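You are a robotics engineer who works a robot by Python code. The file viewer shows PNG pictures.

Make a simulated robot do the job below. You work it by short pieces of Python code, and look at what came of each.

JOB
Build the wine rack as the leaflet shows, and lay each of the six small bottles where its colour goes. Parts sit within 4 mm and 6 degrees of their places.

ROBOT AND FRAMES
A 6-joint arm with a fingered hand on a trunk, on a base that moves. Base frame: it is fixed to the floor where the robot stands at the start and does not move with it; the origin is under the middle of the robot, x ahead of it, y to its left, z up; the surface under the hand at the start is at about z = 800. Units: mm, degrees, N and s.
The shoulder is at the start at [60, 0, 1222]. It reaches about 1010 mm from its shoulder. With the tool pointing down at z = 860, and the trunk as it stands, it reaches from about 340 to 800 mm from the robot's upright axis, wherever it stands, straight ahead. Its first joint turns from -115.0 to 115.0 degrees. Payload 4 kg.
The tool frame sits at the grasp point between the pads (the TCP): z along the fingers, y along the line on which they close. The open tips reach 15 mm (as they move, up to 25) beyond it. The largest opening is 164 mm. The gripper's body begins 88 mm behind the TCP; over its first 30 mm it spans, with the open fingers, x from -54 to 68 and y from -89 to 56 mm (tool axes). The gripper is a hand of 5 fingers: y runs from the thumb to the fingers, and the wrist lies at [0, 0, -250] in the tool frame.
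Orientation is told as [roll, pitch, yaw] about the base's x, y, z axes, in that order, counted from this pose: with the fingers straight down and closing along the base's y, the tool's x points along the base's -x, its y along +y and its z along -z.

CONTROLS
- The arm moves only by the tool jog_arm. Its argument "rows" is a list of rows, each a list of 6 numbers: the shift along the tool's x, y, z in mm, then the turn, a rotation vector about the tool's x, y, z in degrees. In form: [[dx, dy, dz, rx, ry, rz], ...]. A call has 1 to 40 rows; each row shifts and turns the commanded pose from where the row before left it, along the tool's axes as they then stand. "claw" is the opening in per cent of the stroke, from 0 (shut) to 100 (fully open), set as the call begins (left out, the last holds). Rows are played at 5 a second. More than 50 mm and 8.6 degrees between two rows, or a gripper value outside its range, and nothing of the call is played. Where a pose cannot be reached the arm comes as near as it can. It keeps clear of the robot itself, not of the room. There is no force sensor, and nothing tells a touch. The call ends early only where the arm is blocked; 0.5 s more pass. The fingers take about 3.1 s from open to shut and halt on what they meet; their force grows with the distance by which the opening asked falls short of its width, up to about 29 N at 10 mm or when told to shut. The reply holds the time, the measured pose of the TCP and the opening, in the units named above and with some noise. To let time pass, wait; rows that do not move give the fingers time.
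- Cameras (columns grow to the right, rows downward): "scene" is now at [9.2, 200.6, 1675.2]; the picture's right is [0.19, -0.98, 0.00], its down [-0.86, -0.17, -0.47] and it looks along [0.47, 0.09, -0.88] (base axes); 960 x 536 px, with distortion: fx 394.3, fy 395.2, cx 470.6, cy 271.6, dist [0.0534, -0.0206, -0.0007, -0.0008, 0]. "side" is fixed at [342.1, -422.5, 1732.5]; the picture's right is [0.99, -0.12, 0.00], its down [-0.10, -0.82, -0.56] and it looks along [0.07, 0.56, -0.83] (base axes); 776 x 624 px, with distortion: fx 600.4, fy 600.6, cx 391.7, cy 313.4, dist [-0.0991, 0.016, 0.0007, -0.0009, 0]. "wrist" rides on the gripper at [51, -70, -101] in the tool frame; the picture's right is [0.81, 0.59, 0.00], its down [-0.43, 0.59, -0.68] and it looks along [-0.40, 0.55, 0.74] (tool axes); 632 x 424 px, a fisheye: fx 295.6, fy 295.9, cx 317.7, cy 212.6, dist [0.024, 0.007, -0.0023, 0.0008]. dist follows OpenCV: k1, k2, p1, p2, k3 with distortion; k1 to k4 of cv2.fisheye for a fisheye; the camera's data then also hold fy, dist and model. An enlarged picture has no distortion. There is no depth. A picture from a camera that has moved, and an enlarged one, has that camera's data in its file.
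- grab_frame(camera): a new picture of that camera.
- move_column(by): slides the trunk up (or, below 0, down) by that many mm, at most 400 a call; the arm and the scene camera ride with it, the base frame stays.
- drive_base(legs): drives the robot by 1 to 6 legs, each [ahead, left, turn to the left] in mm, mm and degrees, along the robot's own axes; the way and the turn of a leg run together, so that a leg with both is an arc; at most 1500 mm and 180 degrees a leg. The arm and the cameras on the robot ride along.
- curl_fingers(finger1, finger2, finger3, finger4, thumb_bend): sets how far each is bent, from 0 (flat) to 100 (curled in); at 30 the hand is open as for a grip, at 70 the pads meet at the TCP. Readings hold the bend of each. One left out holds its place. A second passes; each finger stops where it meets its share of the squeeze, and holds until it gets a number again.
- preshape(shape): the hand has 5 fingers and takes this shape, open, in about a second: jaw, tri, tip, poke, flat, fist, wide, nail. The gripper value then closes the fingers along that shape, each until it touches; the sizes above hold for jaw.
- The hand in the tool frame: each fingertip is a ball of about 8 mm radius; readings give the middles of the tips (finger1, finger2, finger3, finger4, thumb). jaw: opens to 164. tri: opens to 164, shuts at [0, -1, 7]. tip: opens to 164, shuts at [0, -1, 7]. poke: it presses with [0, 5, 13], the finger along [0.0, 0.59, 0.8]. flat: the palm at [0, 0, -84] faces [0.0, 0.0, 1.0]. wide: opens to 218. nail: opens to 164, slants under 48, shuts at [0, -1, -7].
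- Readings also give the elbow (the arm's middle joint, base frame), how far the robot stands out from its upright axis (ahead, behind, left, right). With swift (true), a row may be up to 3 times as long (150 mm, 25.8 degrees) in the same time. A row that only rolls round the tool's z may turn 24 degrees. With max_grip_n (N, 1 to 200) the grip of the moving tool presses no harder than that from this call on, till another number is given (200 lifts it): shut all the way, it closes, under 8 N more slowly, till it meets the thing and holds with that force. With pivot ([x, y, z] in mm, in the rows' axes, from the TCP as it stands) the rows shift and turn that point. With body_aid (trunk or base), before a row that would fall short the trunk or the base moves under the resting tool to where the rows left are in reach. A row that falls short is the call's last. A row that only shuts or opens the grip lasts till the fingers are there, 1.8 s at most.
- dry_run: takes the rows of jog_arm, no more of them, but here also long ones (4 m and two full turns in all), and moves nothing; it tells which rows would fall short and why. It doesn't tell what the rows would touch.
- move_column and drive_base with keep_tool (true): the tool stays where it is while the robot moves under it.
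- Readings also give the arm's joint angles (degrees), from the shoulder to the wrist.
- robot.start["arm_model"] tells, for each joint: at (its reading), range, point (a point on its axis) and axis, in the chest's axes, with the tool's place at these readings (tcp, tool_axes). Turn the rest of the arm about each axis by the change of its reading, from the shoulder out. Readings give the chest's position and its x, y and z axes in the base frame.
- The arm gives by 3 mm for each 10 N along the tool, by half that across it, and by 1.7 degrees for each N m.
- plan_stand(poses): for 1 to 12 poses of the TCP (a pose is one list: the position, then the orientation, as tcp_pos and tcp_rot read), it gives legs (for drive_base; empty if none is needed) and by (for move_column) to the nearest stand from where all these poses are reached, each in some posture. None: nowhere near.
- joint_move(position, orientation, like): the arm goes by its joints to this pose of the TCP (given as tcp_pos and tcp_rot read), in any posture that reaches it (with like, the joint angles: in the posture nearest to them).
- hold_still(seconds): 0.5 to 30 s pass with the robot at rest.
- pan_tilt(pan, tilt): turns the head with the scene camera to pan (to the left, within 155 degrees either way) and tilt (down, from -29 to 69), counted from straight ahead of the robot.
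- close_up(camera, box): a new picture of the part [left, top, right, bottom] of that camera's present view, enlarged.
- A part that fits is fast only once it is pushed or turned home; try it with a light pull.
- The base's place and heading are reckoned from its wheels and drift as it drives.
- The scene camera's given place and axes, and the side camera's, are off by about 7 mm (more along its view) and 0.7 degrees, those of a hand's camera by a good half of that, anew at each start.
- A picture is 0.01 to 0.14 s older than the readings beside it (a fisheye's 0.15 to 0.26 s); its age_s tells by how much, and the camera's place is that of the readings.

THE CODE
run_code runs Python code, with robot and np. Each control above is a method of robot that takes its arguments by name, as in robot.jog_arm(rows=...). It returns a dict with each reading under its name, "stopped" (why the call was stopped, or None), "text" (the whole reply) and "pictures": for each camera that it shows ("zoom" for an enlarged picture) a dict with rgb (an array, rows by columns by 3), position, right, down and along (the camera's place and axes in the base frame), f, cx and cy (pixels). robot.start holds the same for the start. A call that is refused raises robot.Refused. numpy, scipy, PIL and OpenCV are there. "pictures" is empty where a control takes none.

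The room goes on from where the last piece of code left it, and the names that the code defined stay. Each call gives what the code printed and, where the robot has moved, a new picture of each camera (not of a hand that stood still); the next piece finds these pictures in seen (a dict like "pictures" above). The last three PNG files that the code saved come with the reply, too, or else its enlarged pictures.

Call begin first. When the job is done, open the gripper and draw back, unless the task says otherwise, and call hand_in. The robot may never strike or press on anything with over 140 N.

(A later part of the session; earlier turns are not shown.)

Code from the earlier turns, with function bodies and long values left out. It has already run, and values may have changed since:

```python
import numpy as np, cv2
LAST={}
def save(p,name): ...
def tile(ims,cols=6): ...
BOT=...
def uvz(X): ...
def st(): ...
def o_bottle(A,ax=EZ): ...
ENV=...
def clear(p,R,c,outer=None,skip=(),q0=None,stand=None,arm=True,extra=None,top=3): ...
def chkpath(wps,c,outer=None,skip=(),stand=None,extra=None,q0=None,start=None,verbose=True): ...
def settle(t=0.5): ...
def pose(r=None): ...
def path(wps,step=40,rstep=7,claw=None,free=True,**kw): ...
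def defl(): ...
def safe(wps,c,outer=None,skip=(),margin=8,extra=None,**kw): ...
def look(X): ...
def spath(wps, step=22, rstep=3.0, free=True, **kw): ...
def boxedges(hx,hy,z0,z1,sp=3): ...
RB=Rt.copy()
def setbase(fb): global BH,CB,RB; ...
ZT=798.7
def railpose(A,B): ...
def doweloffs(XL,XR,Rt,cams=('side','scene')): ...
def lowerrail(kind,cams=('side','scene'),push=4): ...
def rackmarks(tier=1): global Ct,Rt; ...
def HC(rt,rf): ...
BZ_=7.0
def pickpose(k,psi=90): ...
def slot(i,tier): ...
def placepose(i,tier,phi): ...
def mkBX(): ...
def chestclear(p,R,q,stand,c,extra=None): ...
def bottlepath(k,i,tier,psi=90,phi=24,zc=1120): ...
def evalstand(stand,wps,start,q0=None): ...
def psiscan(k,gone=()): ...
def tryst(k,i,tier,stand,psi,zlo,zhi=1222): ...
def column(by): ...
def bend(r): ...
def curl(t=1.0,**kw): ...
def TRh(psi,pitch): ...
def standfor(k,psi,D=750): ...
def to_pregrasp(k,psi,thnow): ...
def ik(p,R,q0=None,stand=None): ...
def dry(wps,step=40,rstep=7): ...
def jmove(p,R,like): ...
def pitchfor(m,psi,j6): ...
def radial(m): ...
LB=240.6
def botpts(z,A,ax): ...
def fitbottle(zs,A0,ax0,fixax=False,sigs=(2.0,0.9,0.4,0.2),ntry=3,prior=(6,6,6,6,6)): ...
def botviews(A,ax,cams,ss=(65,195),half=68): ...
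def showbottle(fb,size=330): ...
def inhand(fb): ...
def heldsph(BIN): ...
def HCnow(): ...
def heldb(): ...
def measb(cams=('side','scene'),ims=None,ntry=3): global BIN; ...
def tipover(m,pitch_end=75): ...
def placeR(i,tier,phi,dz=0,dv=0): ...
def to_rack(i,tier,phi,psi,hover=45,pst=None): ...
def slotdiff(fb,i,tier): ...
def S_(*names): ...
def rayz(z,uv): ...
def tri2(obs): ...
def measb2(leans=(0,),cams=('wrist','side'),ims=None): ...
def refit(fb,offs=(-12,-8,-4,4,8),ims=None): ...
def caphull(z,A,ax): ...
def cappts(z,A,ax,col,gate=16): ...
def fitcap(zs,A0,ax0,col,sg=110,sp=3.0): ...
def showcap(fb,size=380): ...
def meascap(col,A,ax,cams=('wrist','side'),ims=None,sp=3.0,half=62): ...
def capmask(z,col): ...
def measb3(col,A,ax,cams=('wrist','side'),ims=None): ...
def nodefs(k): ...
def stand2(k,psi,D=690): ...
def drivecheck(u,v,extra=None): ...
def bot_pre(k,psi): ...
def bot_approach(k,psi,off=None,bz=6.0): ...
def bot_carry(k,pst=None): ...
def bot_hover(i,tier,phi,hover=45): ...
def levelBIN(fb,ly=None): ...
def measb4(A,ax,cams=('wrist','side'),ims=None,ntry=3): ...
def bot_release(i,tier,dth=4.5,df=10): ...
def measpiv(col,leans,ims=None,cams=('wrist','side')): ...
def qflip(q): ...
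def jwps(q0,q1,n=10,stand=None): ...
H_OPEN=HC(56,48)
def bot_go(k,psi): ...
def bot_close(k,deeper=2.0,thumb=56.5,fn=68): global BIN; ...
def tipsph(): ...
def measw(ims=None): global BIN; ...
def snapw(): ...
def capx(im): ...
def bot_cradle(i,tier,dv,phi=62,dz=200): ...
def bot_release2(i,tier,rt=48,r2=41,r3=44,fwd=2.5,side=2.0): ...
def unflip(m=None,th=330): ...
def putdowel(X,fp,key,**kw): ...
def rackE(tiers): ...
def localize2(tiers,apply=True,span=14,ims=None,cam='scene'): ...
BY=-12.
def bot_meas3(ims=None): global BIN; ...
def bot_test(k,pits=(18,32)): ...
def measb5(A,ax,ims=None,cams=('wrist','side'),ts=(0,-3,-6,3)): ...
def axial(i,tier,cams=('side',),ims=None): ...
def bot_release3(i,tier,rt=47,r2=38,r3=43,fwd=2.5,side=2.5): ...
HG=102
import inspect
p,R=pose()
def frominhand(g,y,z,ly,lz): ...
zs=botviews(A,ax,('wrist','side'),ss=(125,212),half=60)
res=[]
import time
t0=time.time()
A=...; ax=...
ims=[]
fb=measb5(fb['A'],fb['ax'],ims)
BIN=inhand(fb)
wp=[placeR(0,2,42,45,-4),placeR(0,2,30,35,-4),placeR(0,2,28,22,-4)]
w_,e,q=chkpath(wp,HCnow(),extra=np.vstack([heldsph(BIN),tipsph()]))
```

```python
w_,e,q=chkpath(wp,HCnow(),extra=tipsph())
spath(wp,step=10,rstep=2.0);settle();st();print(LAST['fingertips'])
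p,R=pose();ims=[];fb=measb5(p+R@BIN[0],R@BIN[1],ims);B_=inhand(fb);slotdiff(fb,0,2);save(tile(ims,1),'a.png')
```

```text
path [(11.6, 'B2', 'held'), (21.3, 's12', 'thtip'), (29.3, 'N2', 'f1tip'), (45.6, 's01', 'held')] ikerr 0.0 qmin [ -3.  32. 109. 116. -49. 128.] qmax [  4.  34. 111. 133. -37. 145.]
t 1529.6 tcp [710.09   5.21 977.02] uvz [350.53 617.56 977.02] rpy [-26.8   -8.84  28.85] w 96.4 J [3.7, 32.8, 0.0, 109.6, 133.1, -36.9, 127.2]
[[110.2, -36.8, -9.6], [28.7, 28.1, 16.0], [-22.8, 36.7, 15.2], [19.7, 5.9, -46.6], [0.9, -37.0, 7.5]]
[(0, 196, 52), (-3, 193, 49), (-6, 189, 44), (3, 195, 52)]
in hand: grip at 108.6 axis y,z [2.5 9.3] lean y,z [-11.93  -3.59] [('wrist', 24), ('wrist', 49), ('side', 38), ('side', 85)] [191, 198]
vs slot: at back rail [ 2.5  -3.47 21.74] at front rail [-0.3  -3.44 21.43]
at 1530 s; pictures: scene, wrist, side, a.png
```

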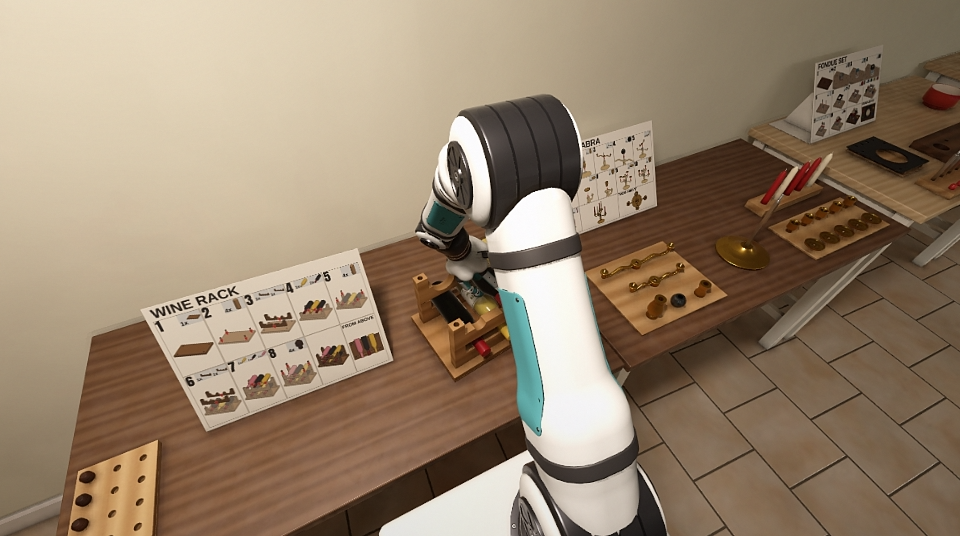

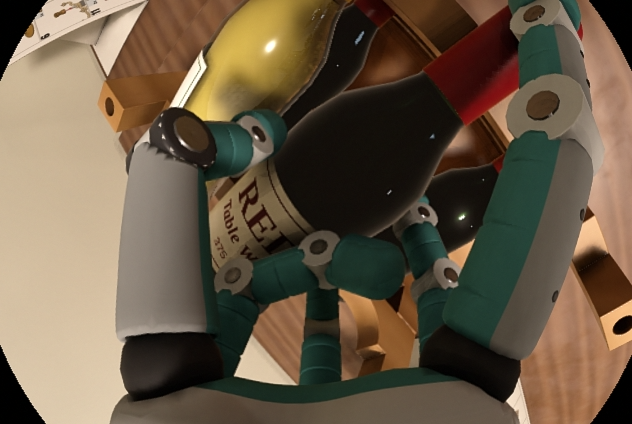

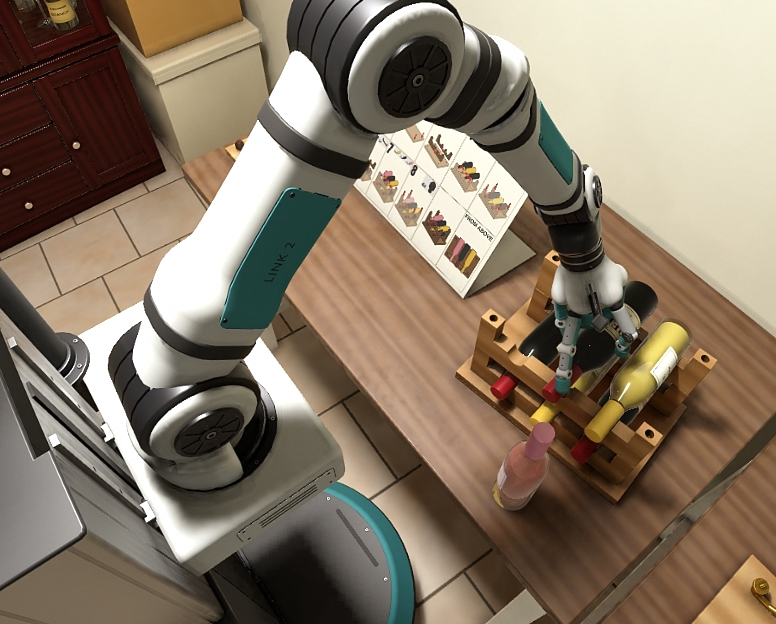

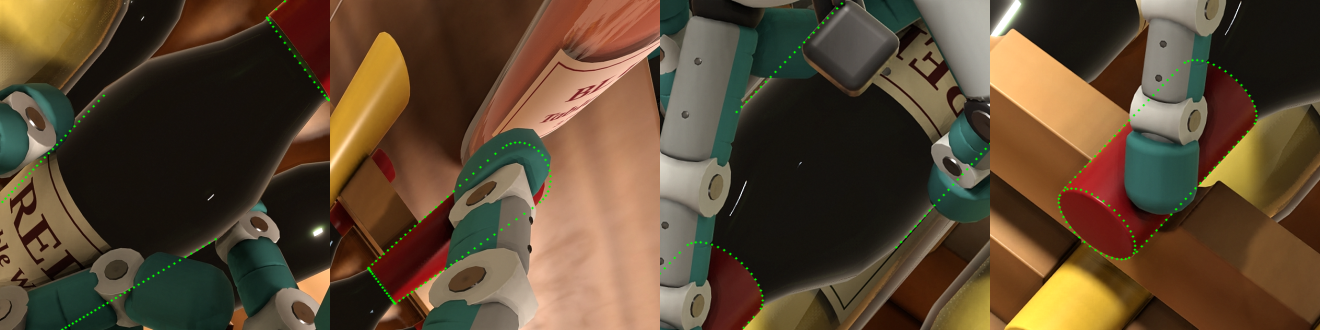

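```python
BIN=B_
spath([placeR(0,2,28,7,-3)],step=5,rstep=1.5);settle();print(defl(),LAST['fingertips'])
p,R=pose();ims=[];fb=measb5(p+R@BIN[0],R@BIN[1],ims);B_=inhand(fb);slotdiff(fb,0,2);save(tile(ims,1),'a.png')
print(clear(*placeR(0,2,28,0,-3),HCnow(),arm=False,extra=tipsph(),top=3)[0])
```

```text
[0.53 0.35 0.37] [[110.2, -36.8, -9.6], [28.7, 28.1, 16.0], [-22.8, 36.7, 15.2], [19.7, 5.9, -46.6], [0.9, -37.0, 7.5]]
[(0, 196, 48), (-3, 197, 53), (-6, 198, 54), (3, 186, 51)]
in hand: grip at 108.4 axis y,z [0.2  7.57] lean y,z [-10.85  -3.09] [('wrist', 27), ('wrist', 54), ('side', 33), ('side', 85)] [198]
vs slot: at back rail [ 2.09 -3.69 10.65] at front rail [-0.09 -3.65  7.96]
[(4.6, 'B2', 'f3'), (9.6, 's12', 'held'), (10.0, 'N2', 'f1tip')]
at 1531 s; pictures: scene, wrist, side, a.png
```

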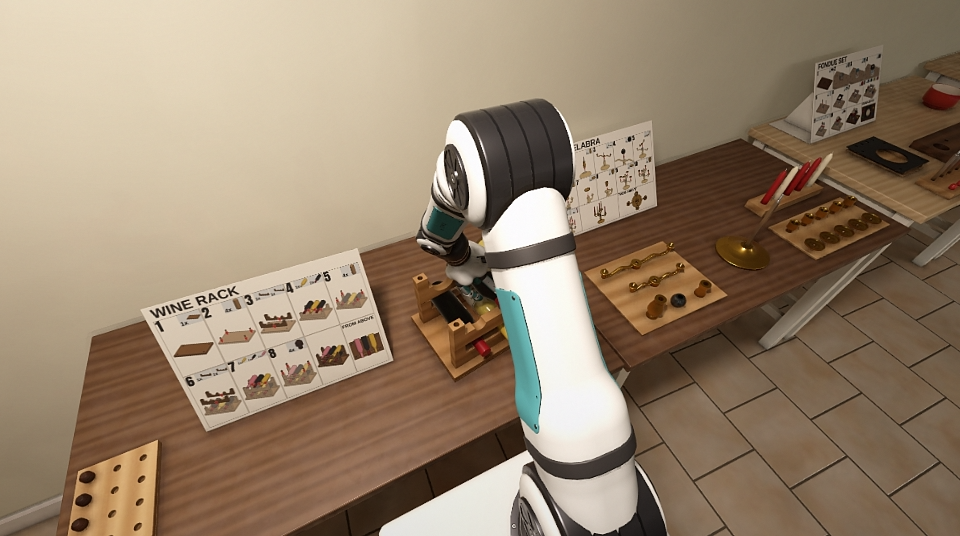

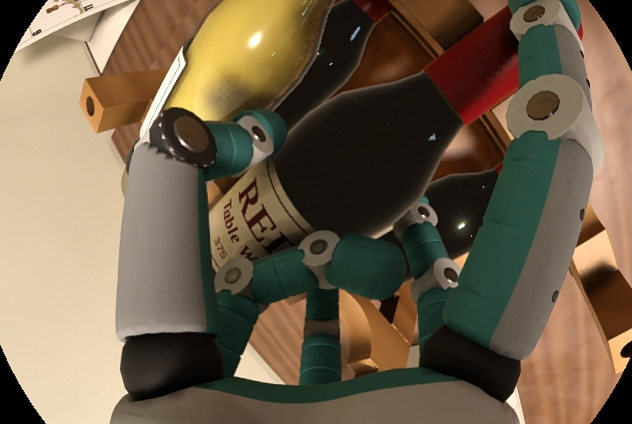

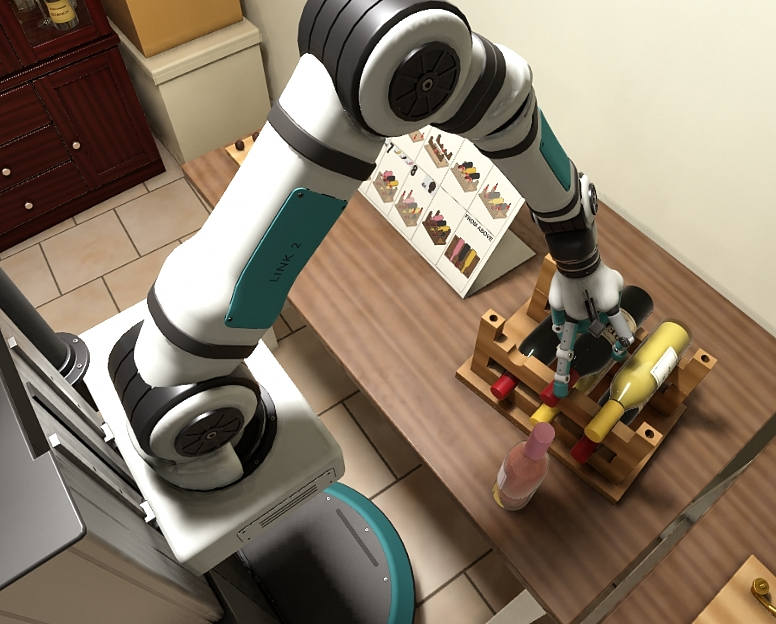

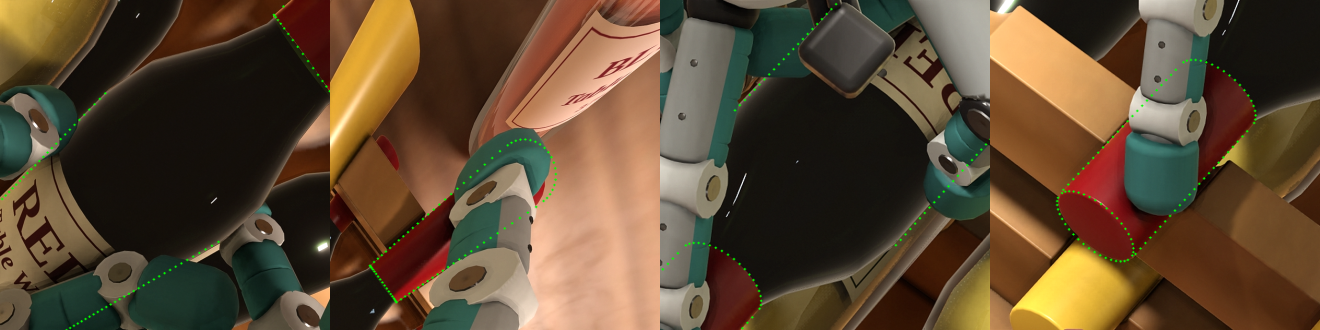

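```python
p,R=pose()
for k in range(8):
    d=2.0 if k<3 else 1.5
    p=p-[0,0,d]-(RB[:,0]*0.3 if k<3 else 0)
    path([(p,R)],step=3,free=False);settle(0.4);df=defl();print(k,df,LAST['fingertips'][1:3],LAST['fingertips'][4])
    if df[2]>1.4: break
ims=[];axial(0,2,ims=ims);save(tile(ims,1),'a.png')
```

```text
Traceback (most recent call last):
  File "code196", line 5, in <module>
    path([(p,R)],step=3,free=False);settle(0.4);df=defl();print(k,df,LAST['fingertips'][1:3],LAST['fingertips'][4])
                                    ~~~~~~^^^^^
Refused: 0.4 is not a number from 0.5 to 30
at 1532 s; pictures: scene, wrist, side
```

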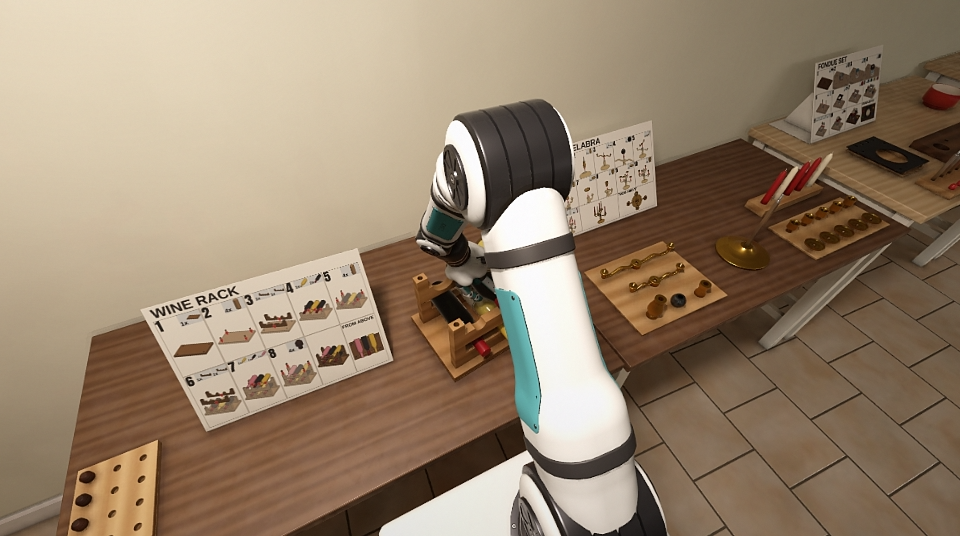

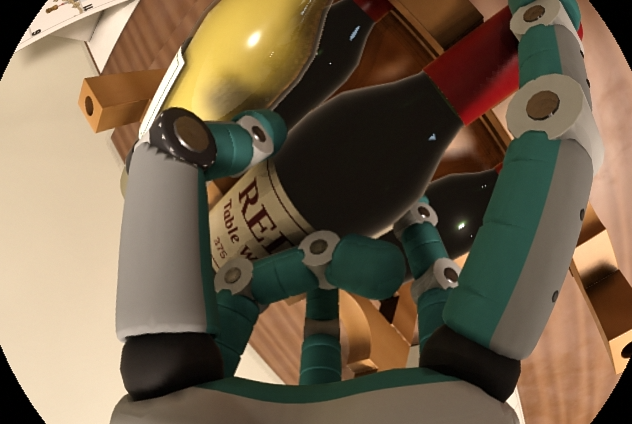

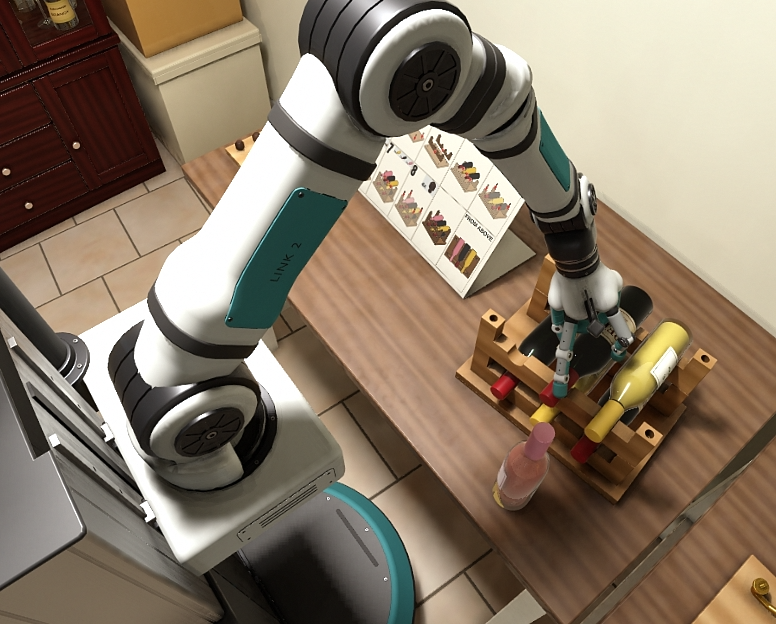

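```python
for k in range(1,8):
    d=2.0 if k<3 else 1.5
    p=p-[0,0,d]-(RB[:,0]*0.3 if k<3 else 0)
    path([(p,R)],step=3,free=False);settle(0.5);df=defl();print(k,df,LAST['fingertips'][1:3],LAST['fingertips'][4])
    if df[2]>1.4: break
ims=[];axial(0,2,ims=ims);save(tile(ims,1),'a.png')
```

```text
1 [-0.17 -0.58  0.17] [[28.7, 28.1, 16.0], [-22.8, 36.7, 15.2]] [0.9, -37.0, 7.5]
2 [-0.1   0.36 -0.13] [[30.2, 28.1, 15.5], [-22.8, 36.7, 15.2]] [0.9, -37.0, 7.5]
3 [-0.14  0.27 -0.23] [[29.6, 25.8, 15.9], [-22.8, 34.6, 14.8]] [0.6, -39.3, 7.7]
4 [-0.68 -0.81  2.17] [[30.3, 25.5, 16.5], [-21.7, 33.5, 14.3]] [-0.1, -40.1, 7.3]
slot 0 2 lateral bottom/neck [ 0.2  -0.74] axial -4.13 score 138
at 1537 s; pictures: scene, wrist, side, a.png
```

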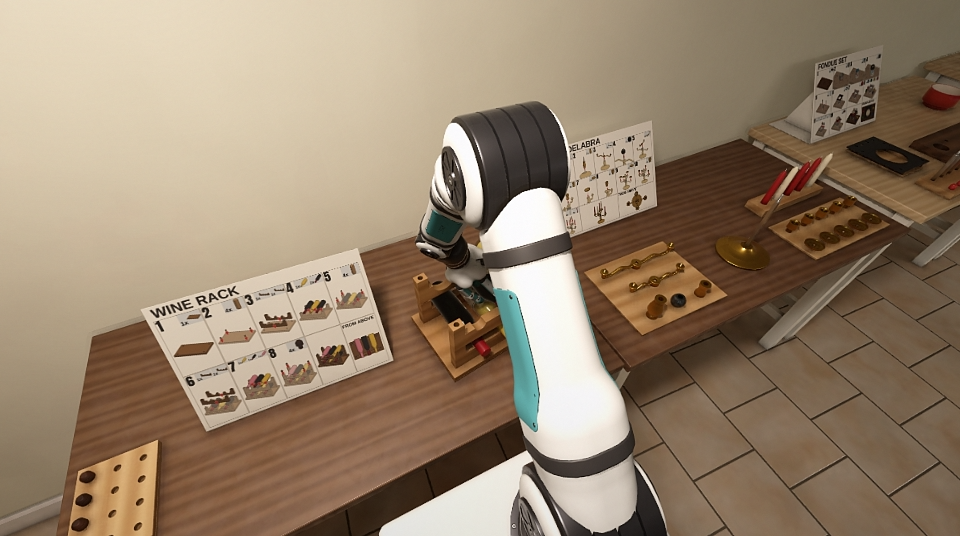

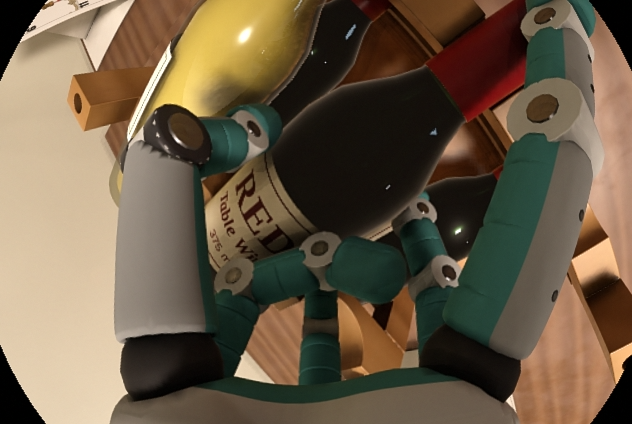

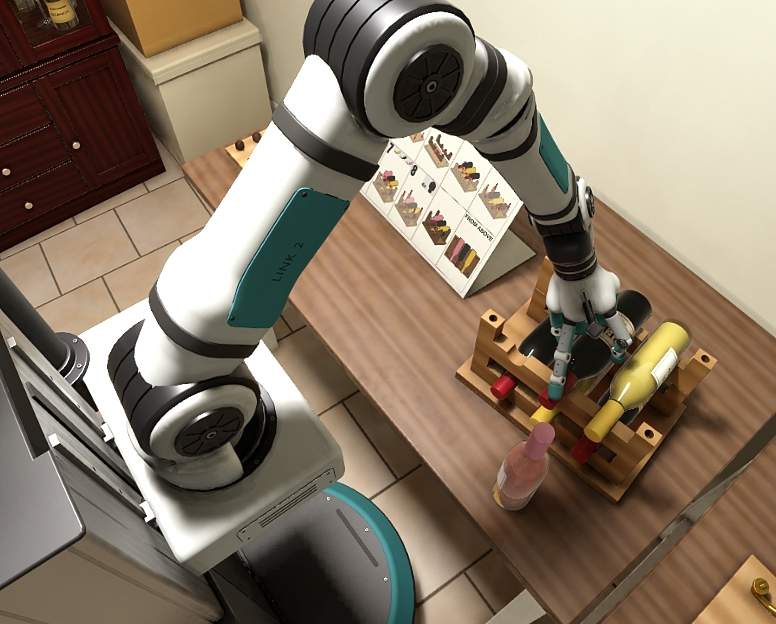

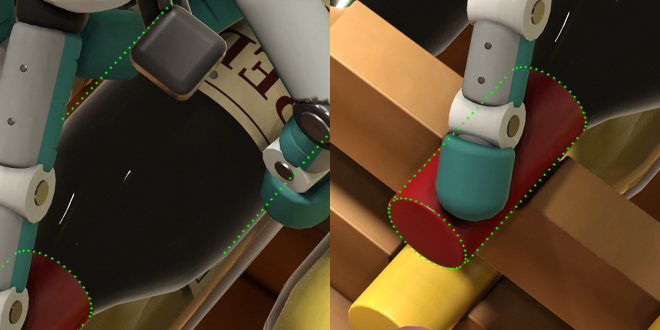

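```python
p,R=pose();print(LAST['fingertips']);print(clear(p+RB[:,1]*3.8,R,HCnow(),arm=False,extra=tipsph(),top=3)[0])
path([(p+[0,0,2.8],R)],step=3,free=False);settle(0.5);print(defl())
path([(p+[0,0,2.8]+RB[:,1]*3.8,R)],step=1.5,free=False);settle(0.5);print(defl())
path([(p+[0,0,1.2]+RB[:,1]*3.8,R)],step=1.5,free=False);settle(0.5);print(defl(),LAST['fingertips'])
ims=[];axial(0,2,ims=ims);save(tile(ims,1),'a.png')
```

```text
[[114.2, -35.5, -12.1], [30.3, 25.5, 16.5], [-21.7, 33.5, 14.3], [19.9, 6.3, -47.4], [-0.1, -40.1, 7.3]]
[(2.7, 'B2', 'f3'), (7.7, 's12', 'held'), (8.7, 'N2', 'f1tip')]
[-0.59 -1.3   1.17]
[-0.14 -1.74  0.27]
[ 0.71 -2.06  0.17] [[115.6, -38.8, -13.8], [31.7, 26.0, 16.0], [-20.6, 37.2, 14.7], [19.9, 6.3, -47.4], [-0.4, -37.0, 6.7]]
slot 0 2 lateral bottom/neck [ 0.4  -0.24] axial -0.7 score 152
at 1541 s; pictures: scene, wrist, side, a.png
```

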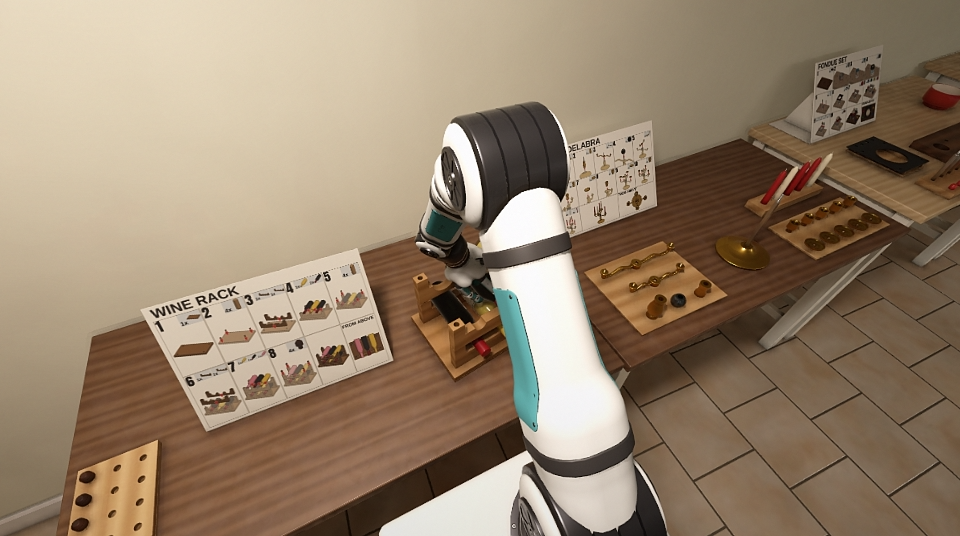

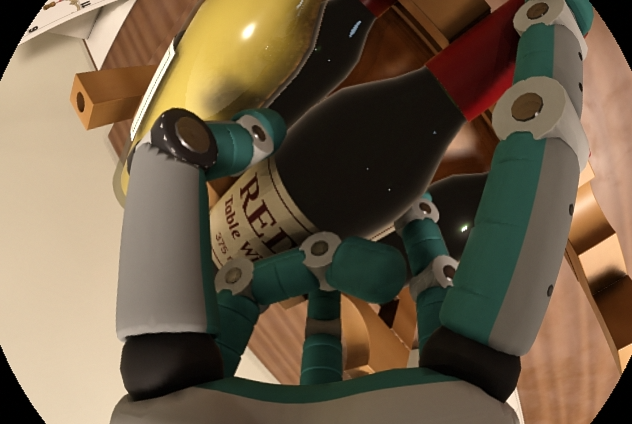

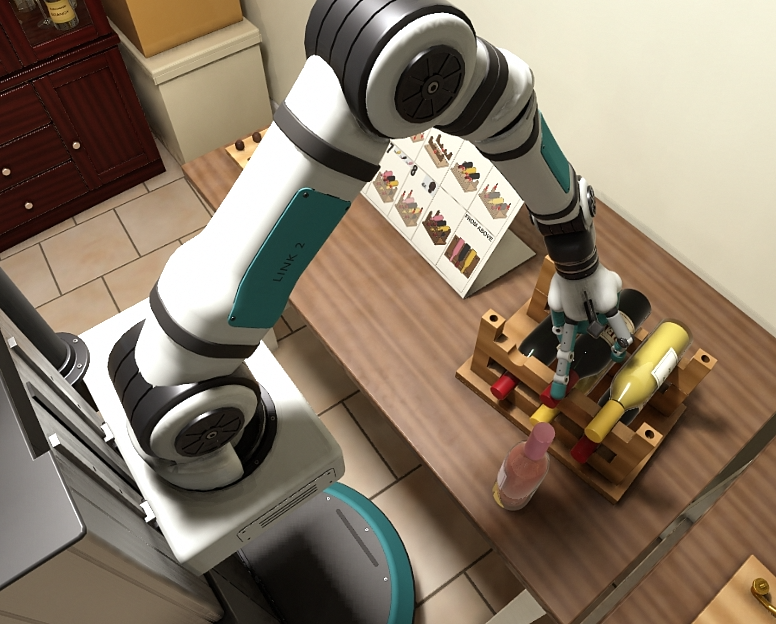

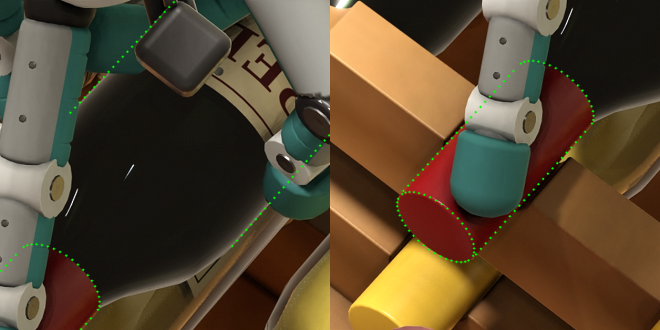

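```python
print(LAST['bend'],H_OPEN);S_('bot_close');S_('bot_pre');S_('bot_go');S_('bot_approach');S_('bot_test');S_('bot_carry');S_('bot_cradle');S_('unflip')
p,R=pose();A,ax=slot(0,2);inhand(dict(A=A+RB[:,1]*-0.7,ax=ax,score=0,alt=0))
```

```text
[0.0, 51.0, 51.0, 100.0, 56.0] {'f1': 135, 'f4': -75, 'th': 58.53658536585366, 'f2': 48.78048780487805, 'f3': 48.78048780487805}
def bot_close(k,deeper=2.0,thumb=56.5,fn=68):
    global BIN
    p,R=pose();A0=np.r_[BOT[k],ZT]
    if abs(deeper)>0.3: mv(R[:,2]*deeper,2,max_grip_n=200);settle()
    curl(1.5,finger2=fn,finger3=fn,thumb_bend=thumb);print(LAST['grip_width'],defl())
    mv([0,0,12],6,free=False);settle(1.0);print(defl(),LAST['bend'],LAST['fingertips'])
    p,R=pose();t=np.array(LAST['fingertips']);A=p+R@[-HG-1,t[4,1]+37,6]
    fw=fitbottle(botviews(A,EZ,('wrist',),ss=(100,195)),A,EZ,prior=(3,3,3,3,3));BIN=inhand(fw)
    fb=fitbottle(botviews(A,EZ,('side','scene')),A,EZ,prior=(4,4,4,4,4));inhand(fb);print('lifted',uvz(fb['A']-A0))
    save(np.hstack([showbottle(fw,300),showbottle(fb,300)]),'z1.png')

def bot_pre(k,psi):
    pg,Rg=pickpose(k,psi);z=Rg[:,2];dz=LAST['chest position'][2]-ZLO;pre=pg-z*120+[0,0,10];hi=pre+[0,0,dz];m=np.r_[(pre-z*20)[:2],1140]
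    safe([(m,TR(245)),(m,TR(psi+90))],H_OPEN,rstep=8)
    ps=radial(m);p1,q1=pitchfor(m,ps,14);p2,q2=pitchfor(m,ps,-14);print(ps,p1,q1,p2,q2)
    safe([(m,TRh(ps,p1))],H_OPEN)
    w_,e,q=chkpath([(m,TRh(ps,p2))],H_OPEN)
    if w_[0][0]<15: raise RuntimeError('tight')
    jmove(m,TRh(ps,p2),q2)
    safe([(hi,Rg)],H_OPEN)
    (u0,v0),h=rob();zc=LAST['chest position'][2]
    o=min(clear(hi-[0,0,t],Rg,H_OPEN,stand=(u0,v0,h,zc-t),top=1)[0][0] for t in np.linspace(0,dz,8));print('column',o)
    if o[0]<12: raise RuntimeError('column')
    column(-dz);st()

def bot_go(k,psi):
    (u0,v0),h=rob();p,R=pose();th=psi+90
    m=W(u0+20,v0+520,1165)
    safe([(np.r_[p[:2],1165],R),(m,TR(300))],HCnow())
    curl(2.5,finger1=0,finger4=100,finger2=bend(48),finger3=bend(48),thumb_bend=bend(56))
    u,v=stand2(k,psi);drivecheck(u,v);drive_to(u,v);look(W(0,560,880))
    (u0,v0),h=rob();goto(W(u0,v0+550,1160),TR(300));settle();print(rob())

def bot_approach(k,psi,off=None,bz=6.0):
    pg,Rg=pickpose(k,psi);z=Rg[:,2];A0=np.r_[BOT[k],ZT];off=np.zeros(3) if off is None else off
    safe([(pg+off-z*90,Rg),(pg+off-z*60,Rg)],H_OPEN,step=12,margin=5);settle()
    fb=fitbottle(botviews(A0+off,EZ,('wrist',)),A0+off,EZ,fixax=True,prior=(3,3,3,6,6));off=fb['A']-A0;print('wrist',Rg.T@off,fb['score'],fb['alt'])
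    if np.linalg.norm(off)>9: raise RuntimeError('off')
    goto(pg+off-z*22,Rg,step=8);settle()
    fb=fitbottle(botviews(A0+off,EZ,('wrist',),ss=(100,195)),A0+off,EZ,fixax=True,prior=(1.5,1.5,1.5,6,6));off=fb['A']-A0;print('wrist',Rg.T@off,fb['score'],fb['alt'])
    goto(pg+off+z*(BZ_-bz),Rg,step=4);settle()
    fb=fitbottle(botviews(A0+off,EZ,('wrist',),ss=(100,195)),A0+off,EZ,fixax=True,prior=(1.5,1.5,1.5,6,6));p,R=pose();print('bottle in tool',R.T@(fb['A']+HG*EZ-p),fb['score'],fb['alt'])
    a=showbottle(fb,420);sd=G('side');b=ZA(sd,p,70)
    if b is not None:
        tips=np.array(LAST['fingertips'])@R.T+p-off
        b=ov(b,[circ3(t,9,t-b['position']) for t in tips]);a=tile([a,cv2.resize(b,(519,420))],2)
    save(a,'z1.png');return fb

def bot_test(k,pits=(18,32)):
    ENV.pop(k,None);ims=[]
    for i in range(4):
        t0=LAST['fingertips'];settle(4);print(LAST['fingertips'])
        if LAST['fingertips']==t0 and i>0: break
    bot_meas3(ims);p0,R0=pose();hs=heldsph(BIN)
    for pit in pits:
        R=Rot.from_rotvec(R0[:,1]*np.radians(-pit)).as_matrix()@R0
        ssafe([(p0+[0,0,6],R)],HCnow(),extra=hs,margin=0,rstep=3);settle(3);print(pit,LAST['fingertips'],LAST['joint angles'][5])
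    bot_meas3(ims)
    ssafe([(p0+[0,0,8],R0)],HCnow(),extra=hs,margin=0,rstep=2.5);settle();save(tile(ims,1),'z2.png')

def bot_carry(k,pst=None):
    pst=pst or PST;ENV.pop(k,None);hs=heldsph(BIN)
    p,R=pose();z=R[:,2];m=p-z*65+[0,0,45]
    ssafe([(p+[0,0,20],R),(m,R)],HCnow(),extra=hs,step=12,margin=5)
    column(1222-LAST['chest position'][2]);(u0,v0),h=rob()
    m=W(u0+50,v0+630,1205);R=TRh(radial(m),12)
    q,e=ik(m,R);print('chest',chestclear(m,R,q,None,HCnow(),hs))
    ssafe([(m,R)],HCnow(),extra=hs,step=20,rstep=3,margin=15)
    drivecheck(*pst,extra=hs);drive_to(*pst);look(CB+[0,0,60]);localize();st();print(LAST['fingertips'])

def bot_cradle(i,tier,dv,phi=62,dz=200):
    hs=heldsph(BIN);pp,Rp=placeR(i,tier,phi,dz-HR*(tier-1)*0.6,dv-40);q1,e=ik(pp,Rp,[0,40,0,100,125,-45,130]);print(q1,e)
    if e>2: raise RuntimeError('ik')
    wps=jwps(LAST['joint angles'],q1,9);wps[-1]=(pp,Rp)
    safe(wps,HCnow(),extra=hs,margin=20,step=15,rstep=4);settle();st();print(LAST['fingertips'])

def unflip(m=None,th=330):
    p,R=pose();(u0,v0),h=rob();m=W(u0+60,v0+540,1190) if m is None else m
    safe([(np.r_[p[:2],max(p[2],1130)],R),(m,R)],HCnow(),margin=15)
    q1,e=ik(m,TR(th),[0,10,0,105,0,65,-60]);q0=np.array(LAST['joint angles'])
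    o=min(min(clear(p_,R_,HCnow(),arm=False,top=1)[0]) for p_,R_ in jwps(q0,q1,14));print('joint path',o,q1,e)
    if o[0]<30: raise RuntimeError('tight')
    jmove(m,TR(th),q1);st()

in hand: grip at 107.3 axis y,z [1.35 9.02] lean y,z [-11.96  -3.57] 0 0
at 1541 s; pictures: none, as the robot has not moved
```

```python
curl(0.8,thumb_bend=bend(46),finger2=bend(41),finger3=bend(46))
ENV['s02']=o_bottle(*slot(0,2));p,R=pose();print(defl());ims=[];axial(0,2,ims=ims);save(tile(ims,1),'a.png')
for fwd,side,back in[(0,0,0),(1,2.5,3),(2,3.5,4),(0,3.5,4)]:
    p1=p-RB[:,1]*fwd+R[:,1]*side-R[:,2]*back
    print(fwd,side,back,[clear(p1-R[:,2]*t,R,HCnow(),arm=False,top=4)[0] for t in(0,8)])
```

```text
bend [3.0, 53.0, 45.0, 100.0, 51.0] tips [[112.1, -33.8, -10.3], [25.2, 35.2, 7.1], [-30.9, 50.0, 5.9], [19.9, 6.3, -47.4], [0.1, -48.0, 6.9]]
[ 1.21 -1.52  1.77]
slot 0 2 lateral bottom/neck [ 1.54 -0.46] axial 5.13 score 144
0 0 0 [[(-7.2, 'B2', 'f3'), (-5.8, 's02', 'f1tip'), (4.2, 's12', 'thtip'), (8.1, 'N2', 'f1tip')], [(-3.4, 'B2', 'f3tip'), (0.0, 's02', 'f1tip'), (11.4, 's12', 'thtip'), (14.6, 'N2', 'f1tip')]]
1 2.5 3 [[(-6.5, 'B2', 'f3'), (-5.4, 's02', 'f1tip'), (8.0, 's12', 'thtip'), (9.7, 'N2', 'f1tip')], [(-2.1, 'B2', 'f3tip'), (1.4, 's02', 'f1tip'), (15.1, 's12', 'thtip'), (16.2, 'N2', 'f1tip')]]
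2 3.5 4 [[(-5.6, 'B2', 'f3'), (-5.2, 's02', 'f1tip'), (9.4, 's12', 'thtip'), (10.5, 'N2', 'f1tip')], [(-1.1, 'B2', 'f3tip'), (1.9, 's02', 'f1tip'), (16.5, 's12', 'thtip'), (17.0, 'N2', 'f1tip')]]
0 3.5 4 [[(-7.5, 'B2', 'f3'), (-5.2, 's02', 'f1tip'), (9.4, 's12', 'thtip'), (9.5, 'N2', 'f1tip')], [(-2.7, 'B2', 'f3tip'), (1.9, 's02', 'f1tip'), (16.2, 'N2', 'f1tip'), (16.5, 's12', 'thtip')]]
at 1543 s; pictures: scene, wrist, side, a.png
```

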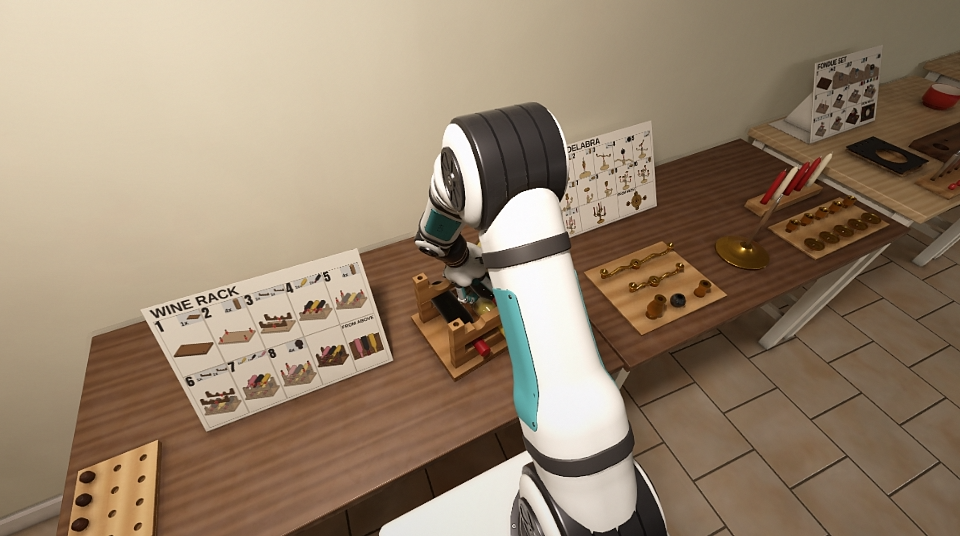

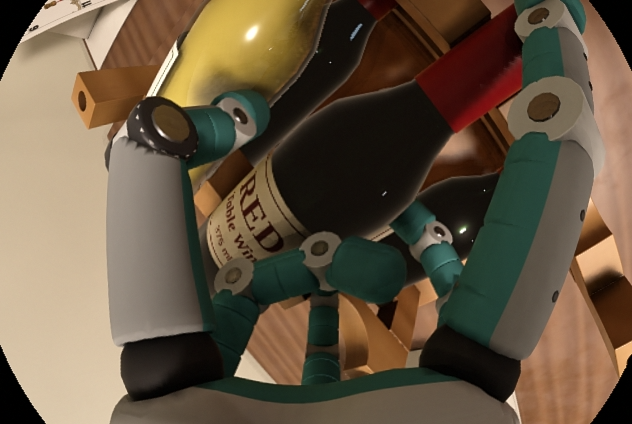

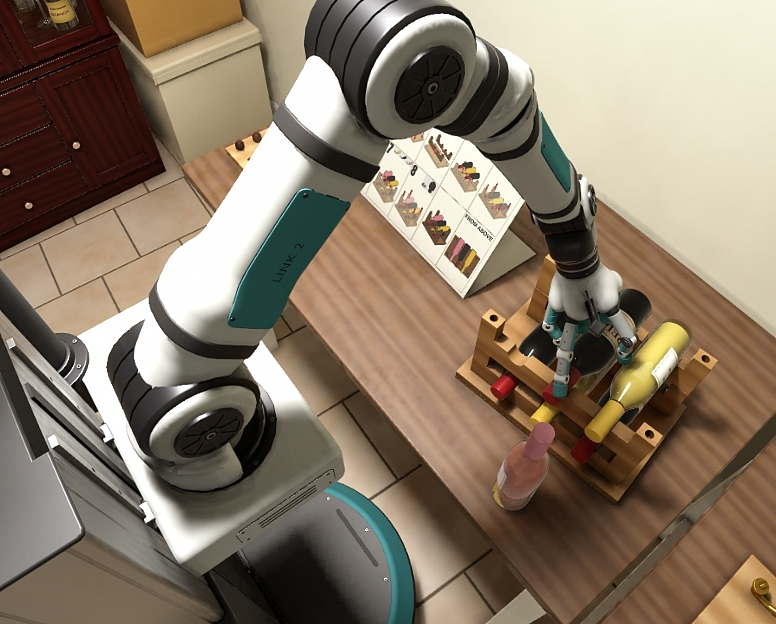

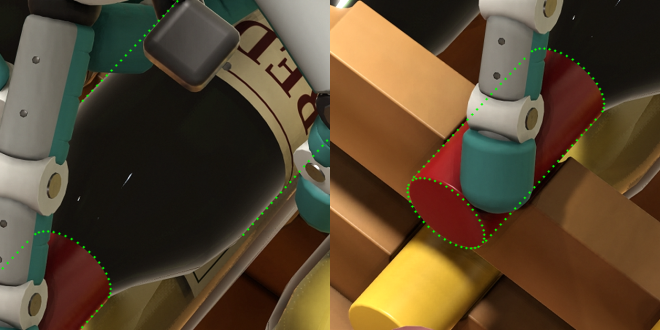

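```python
p,R=pose()
p1=p-RB[:,1]*1.5+R[:,1]*1.0-R[:,2]*5;p2=p-RB[:,1]*2.5+R[:,1]*2.0-R[:,2]*14;p3=p2-R[:,2]*40
for x in(p1,p2,p3): print(clear(x,R,HCnow(),arm=False,top=4)[0])
path([(p1,R),(p2,R)],step=3,free=False);settle();print(defl(),LAST['fingertips']);axial(0,2)
path([(p3,R)],step=8,free=False);settle();print(defl(),LAST['fingertips'])
ims=[];axial(0,2,ims=ims);axial(1,2,ims=ims);save(tile(ims,1),'a.png')
```

```text
[(-4.7, 'B2', 'f3'), (-2.9, 's02', 'f1tip'), (9.1, 's12', 'thtip'), (12.3, 'N2', 'f1tip')]
[(0.8, 'B2', 'f3tip'), (3.9, 's02', 'f2tip'), (17.7, 's12', 'thtip'), (19.6, 'N2', 'f1tip')]
[(26.1, 'B2', 'f3tip'), (29.0, 's02', 'f2tip'), (46.4, 'N2', 'f2'), (55.6, 's12', 'thtip')]
[0.53 0.85 0.12] [[111.8, -35.9, -10.6], [25.2, 35.2, 7.1], [-30.9, 50.0, 5.9], [19.9, 6.3, -47.4], [0.2, -47.0, 7.5]]
slot 0 2 lateral bottom/neck [ 1.39 -0.25] axial 5.16 score 154
[-0.27 -1.42 -0.04] [[111.8, -35.9, -10.6], [25.2, 35.2, 7.1], [-30.9, 50.0, 5.9], [19.9, 6.3, -47.4], [0.2, -47.0, 7.5]]
slot 0 2 lateral bottom/neck [ 1.44 -0.2 ] axial 5.2 score 197
slot 1 2 lateral bottom/neck [ 1.52 -0.  ] axial 0.93 score 223
at 1547 s; pictures: scene, wrist, side, a.png
```

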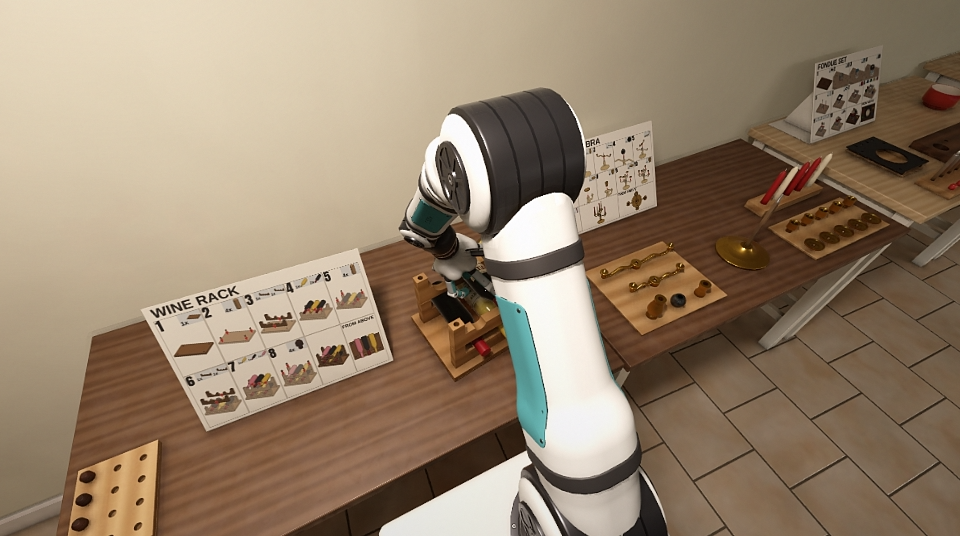

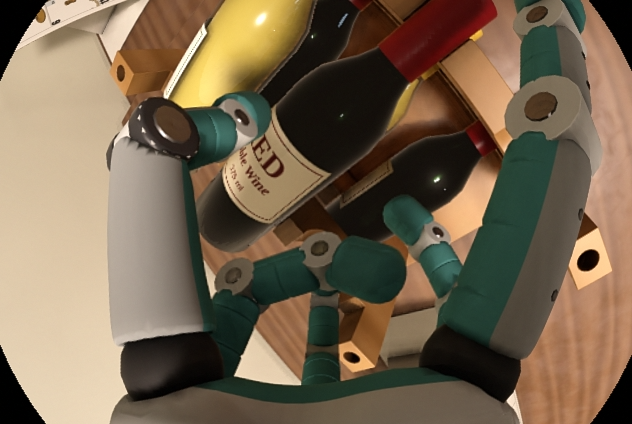

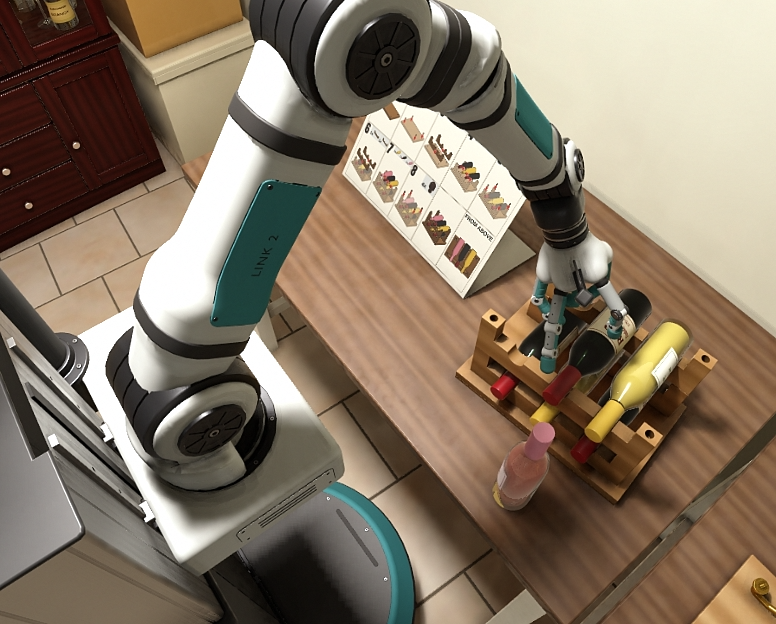

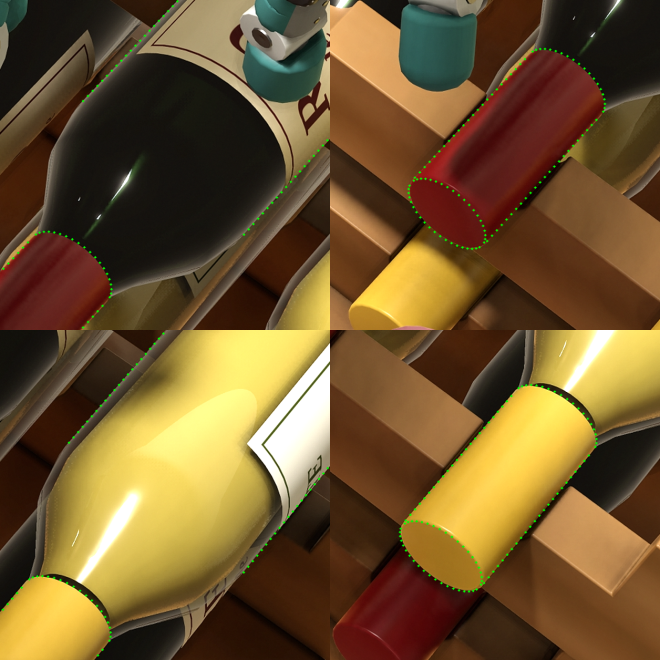

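```python
p,R=pose();safe([(p+[0,0,110],R)],HCnow(),step=20);settle()
ims=[]
for i,t in[(-1,1),(0,1),(1,1)]: axial(i,t)
unflip()
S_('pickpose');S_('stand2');print(BOT.keys(),uvz(np.r_[BOT['rose'],ZT]),HG,BY,BZ_)
```

```text
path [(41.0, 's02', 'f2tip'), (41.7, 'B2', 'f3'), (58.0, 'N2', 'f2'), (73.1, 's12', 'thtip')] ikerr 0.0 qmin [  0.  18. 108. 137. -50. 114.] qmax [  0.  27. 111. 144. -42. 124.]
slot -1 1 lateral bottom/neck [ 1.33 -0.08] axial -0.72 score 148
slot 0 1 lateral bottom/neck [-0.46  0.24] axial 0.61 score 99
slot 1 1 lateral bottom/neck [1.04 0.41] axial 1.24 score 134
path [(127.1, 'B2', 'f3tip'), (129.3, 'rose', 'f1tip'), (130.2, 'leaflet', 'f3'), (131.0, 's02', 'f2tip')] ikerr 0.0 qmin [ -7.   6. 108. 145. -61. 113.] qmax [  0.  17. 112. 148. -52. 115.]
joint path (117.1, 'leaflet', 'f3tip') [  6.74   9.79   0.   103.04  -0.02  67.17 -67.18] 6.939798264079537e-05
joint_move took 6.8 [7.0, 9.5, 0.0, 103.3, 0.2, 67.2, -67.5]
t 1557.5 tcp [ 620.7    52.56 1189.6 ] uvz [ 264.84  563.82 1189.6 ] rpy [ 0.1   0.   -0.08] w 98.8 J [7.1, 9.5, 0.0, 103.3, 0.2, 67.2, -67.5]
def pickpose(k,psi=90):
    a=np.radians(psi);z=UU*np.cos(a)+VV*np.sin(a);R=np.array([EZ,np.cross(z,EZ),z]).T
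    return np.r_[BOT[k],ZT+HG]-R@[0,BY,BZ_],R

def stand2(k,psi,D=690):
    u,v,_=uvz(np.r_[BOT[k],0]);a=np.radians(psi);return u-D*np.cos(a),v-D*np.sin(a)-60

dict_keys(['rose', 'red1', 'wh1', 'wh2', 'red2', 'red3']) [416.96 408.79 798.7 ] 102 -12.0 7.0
at 1558 s; pictures: scene, wrist, side, 3195_zoom.png, 3197_zoom.png, 3198_zoom.png
```

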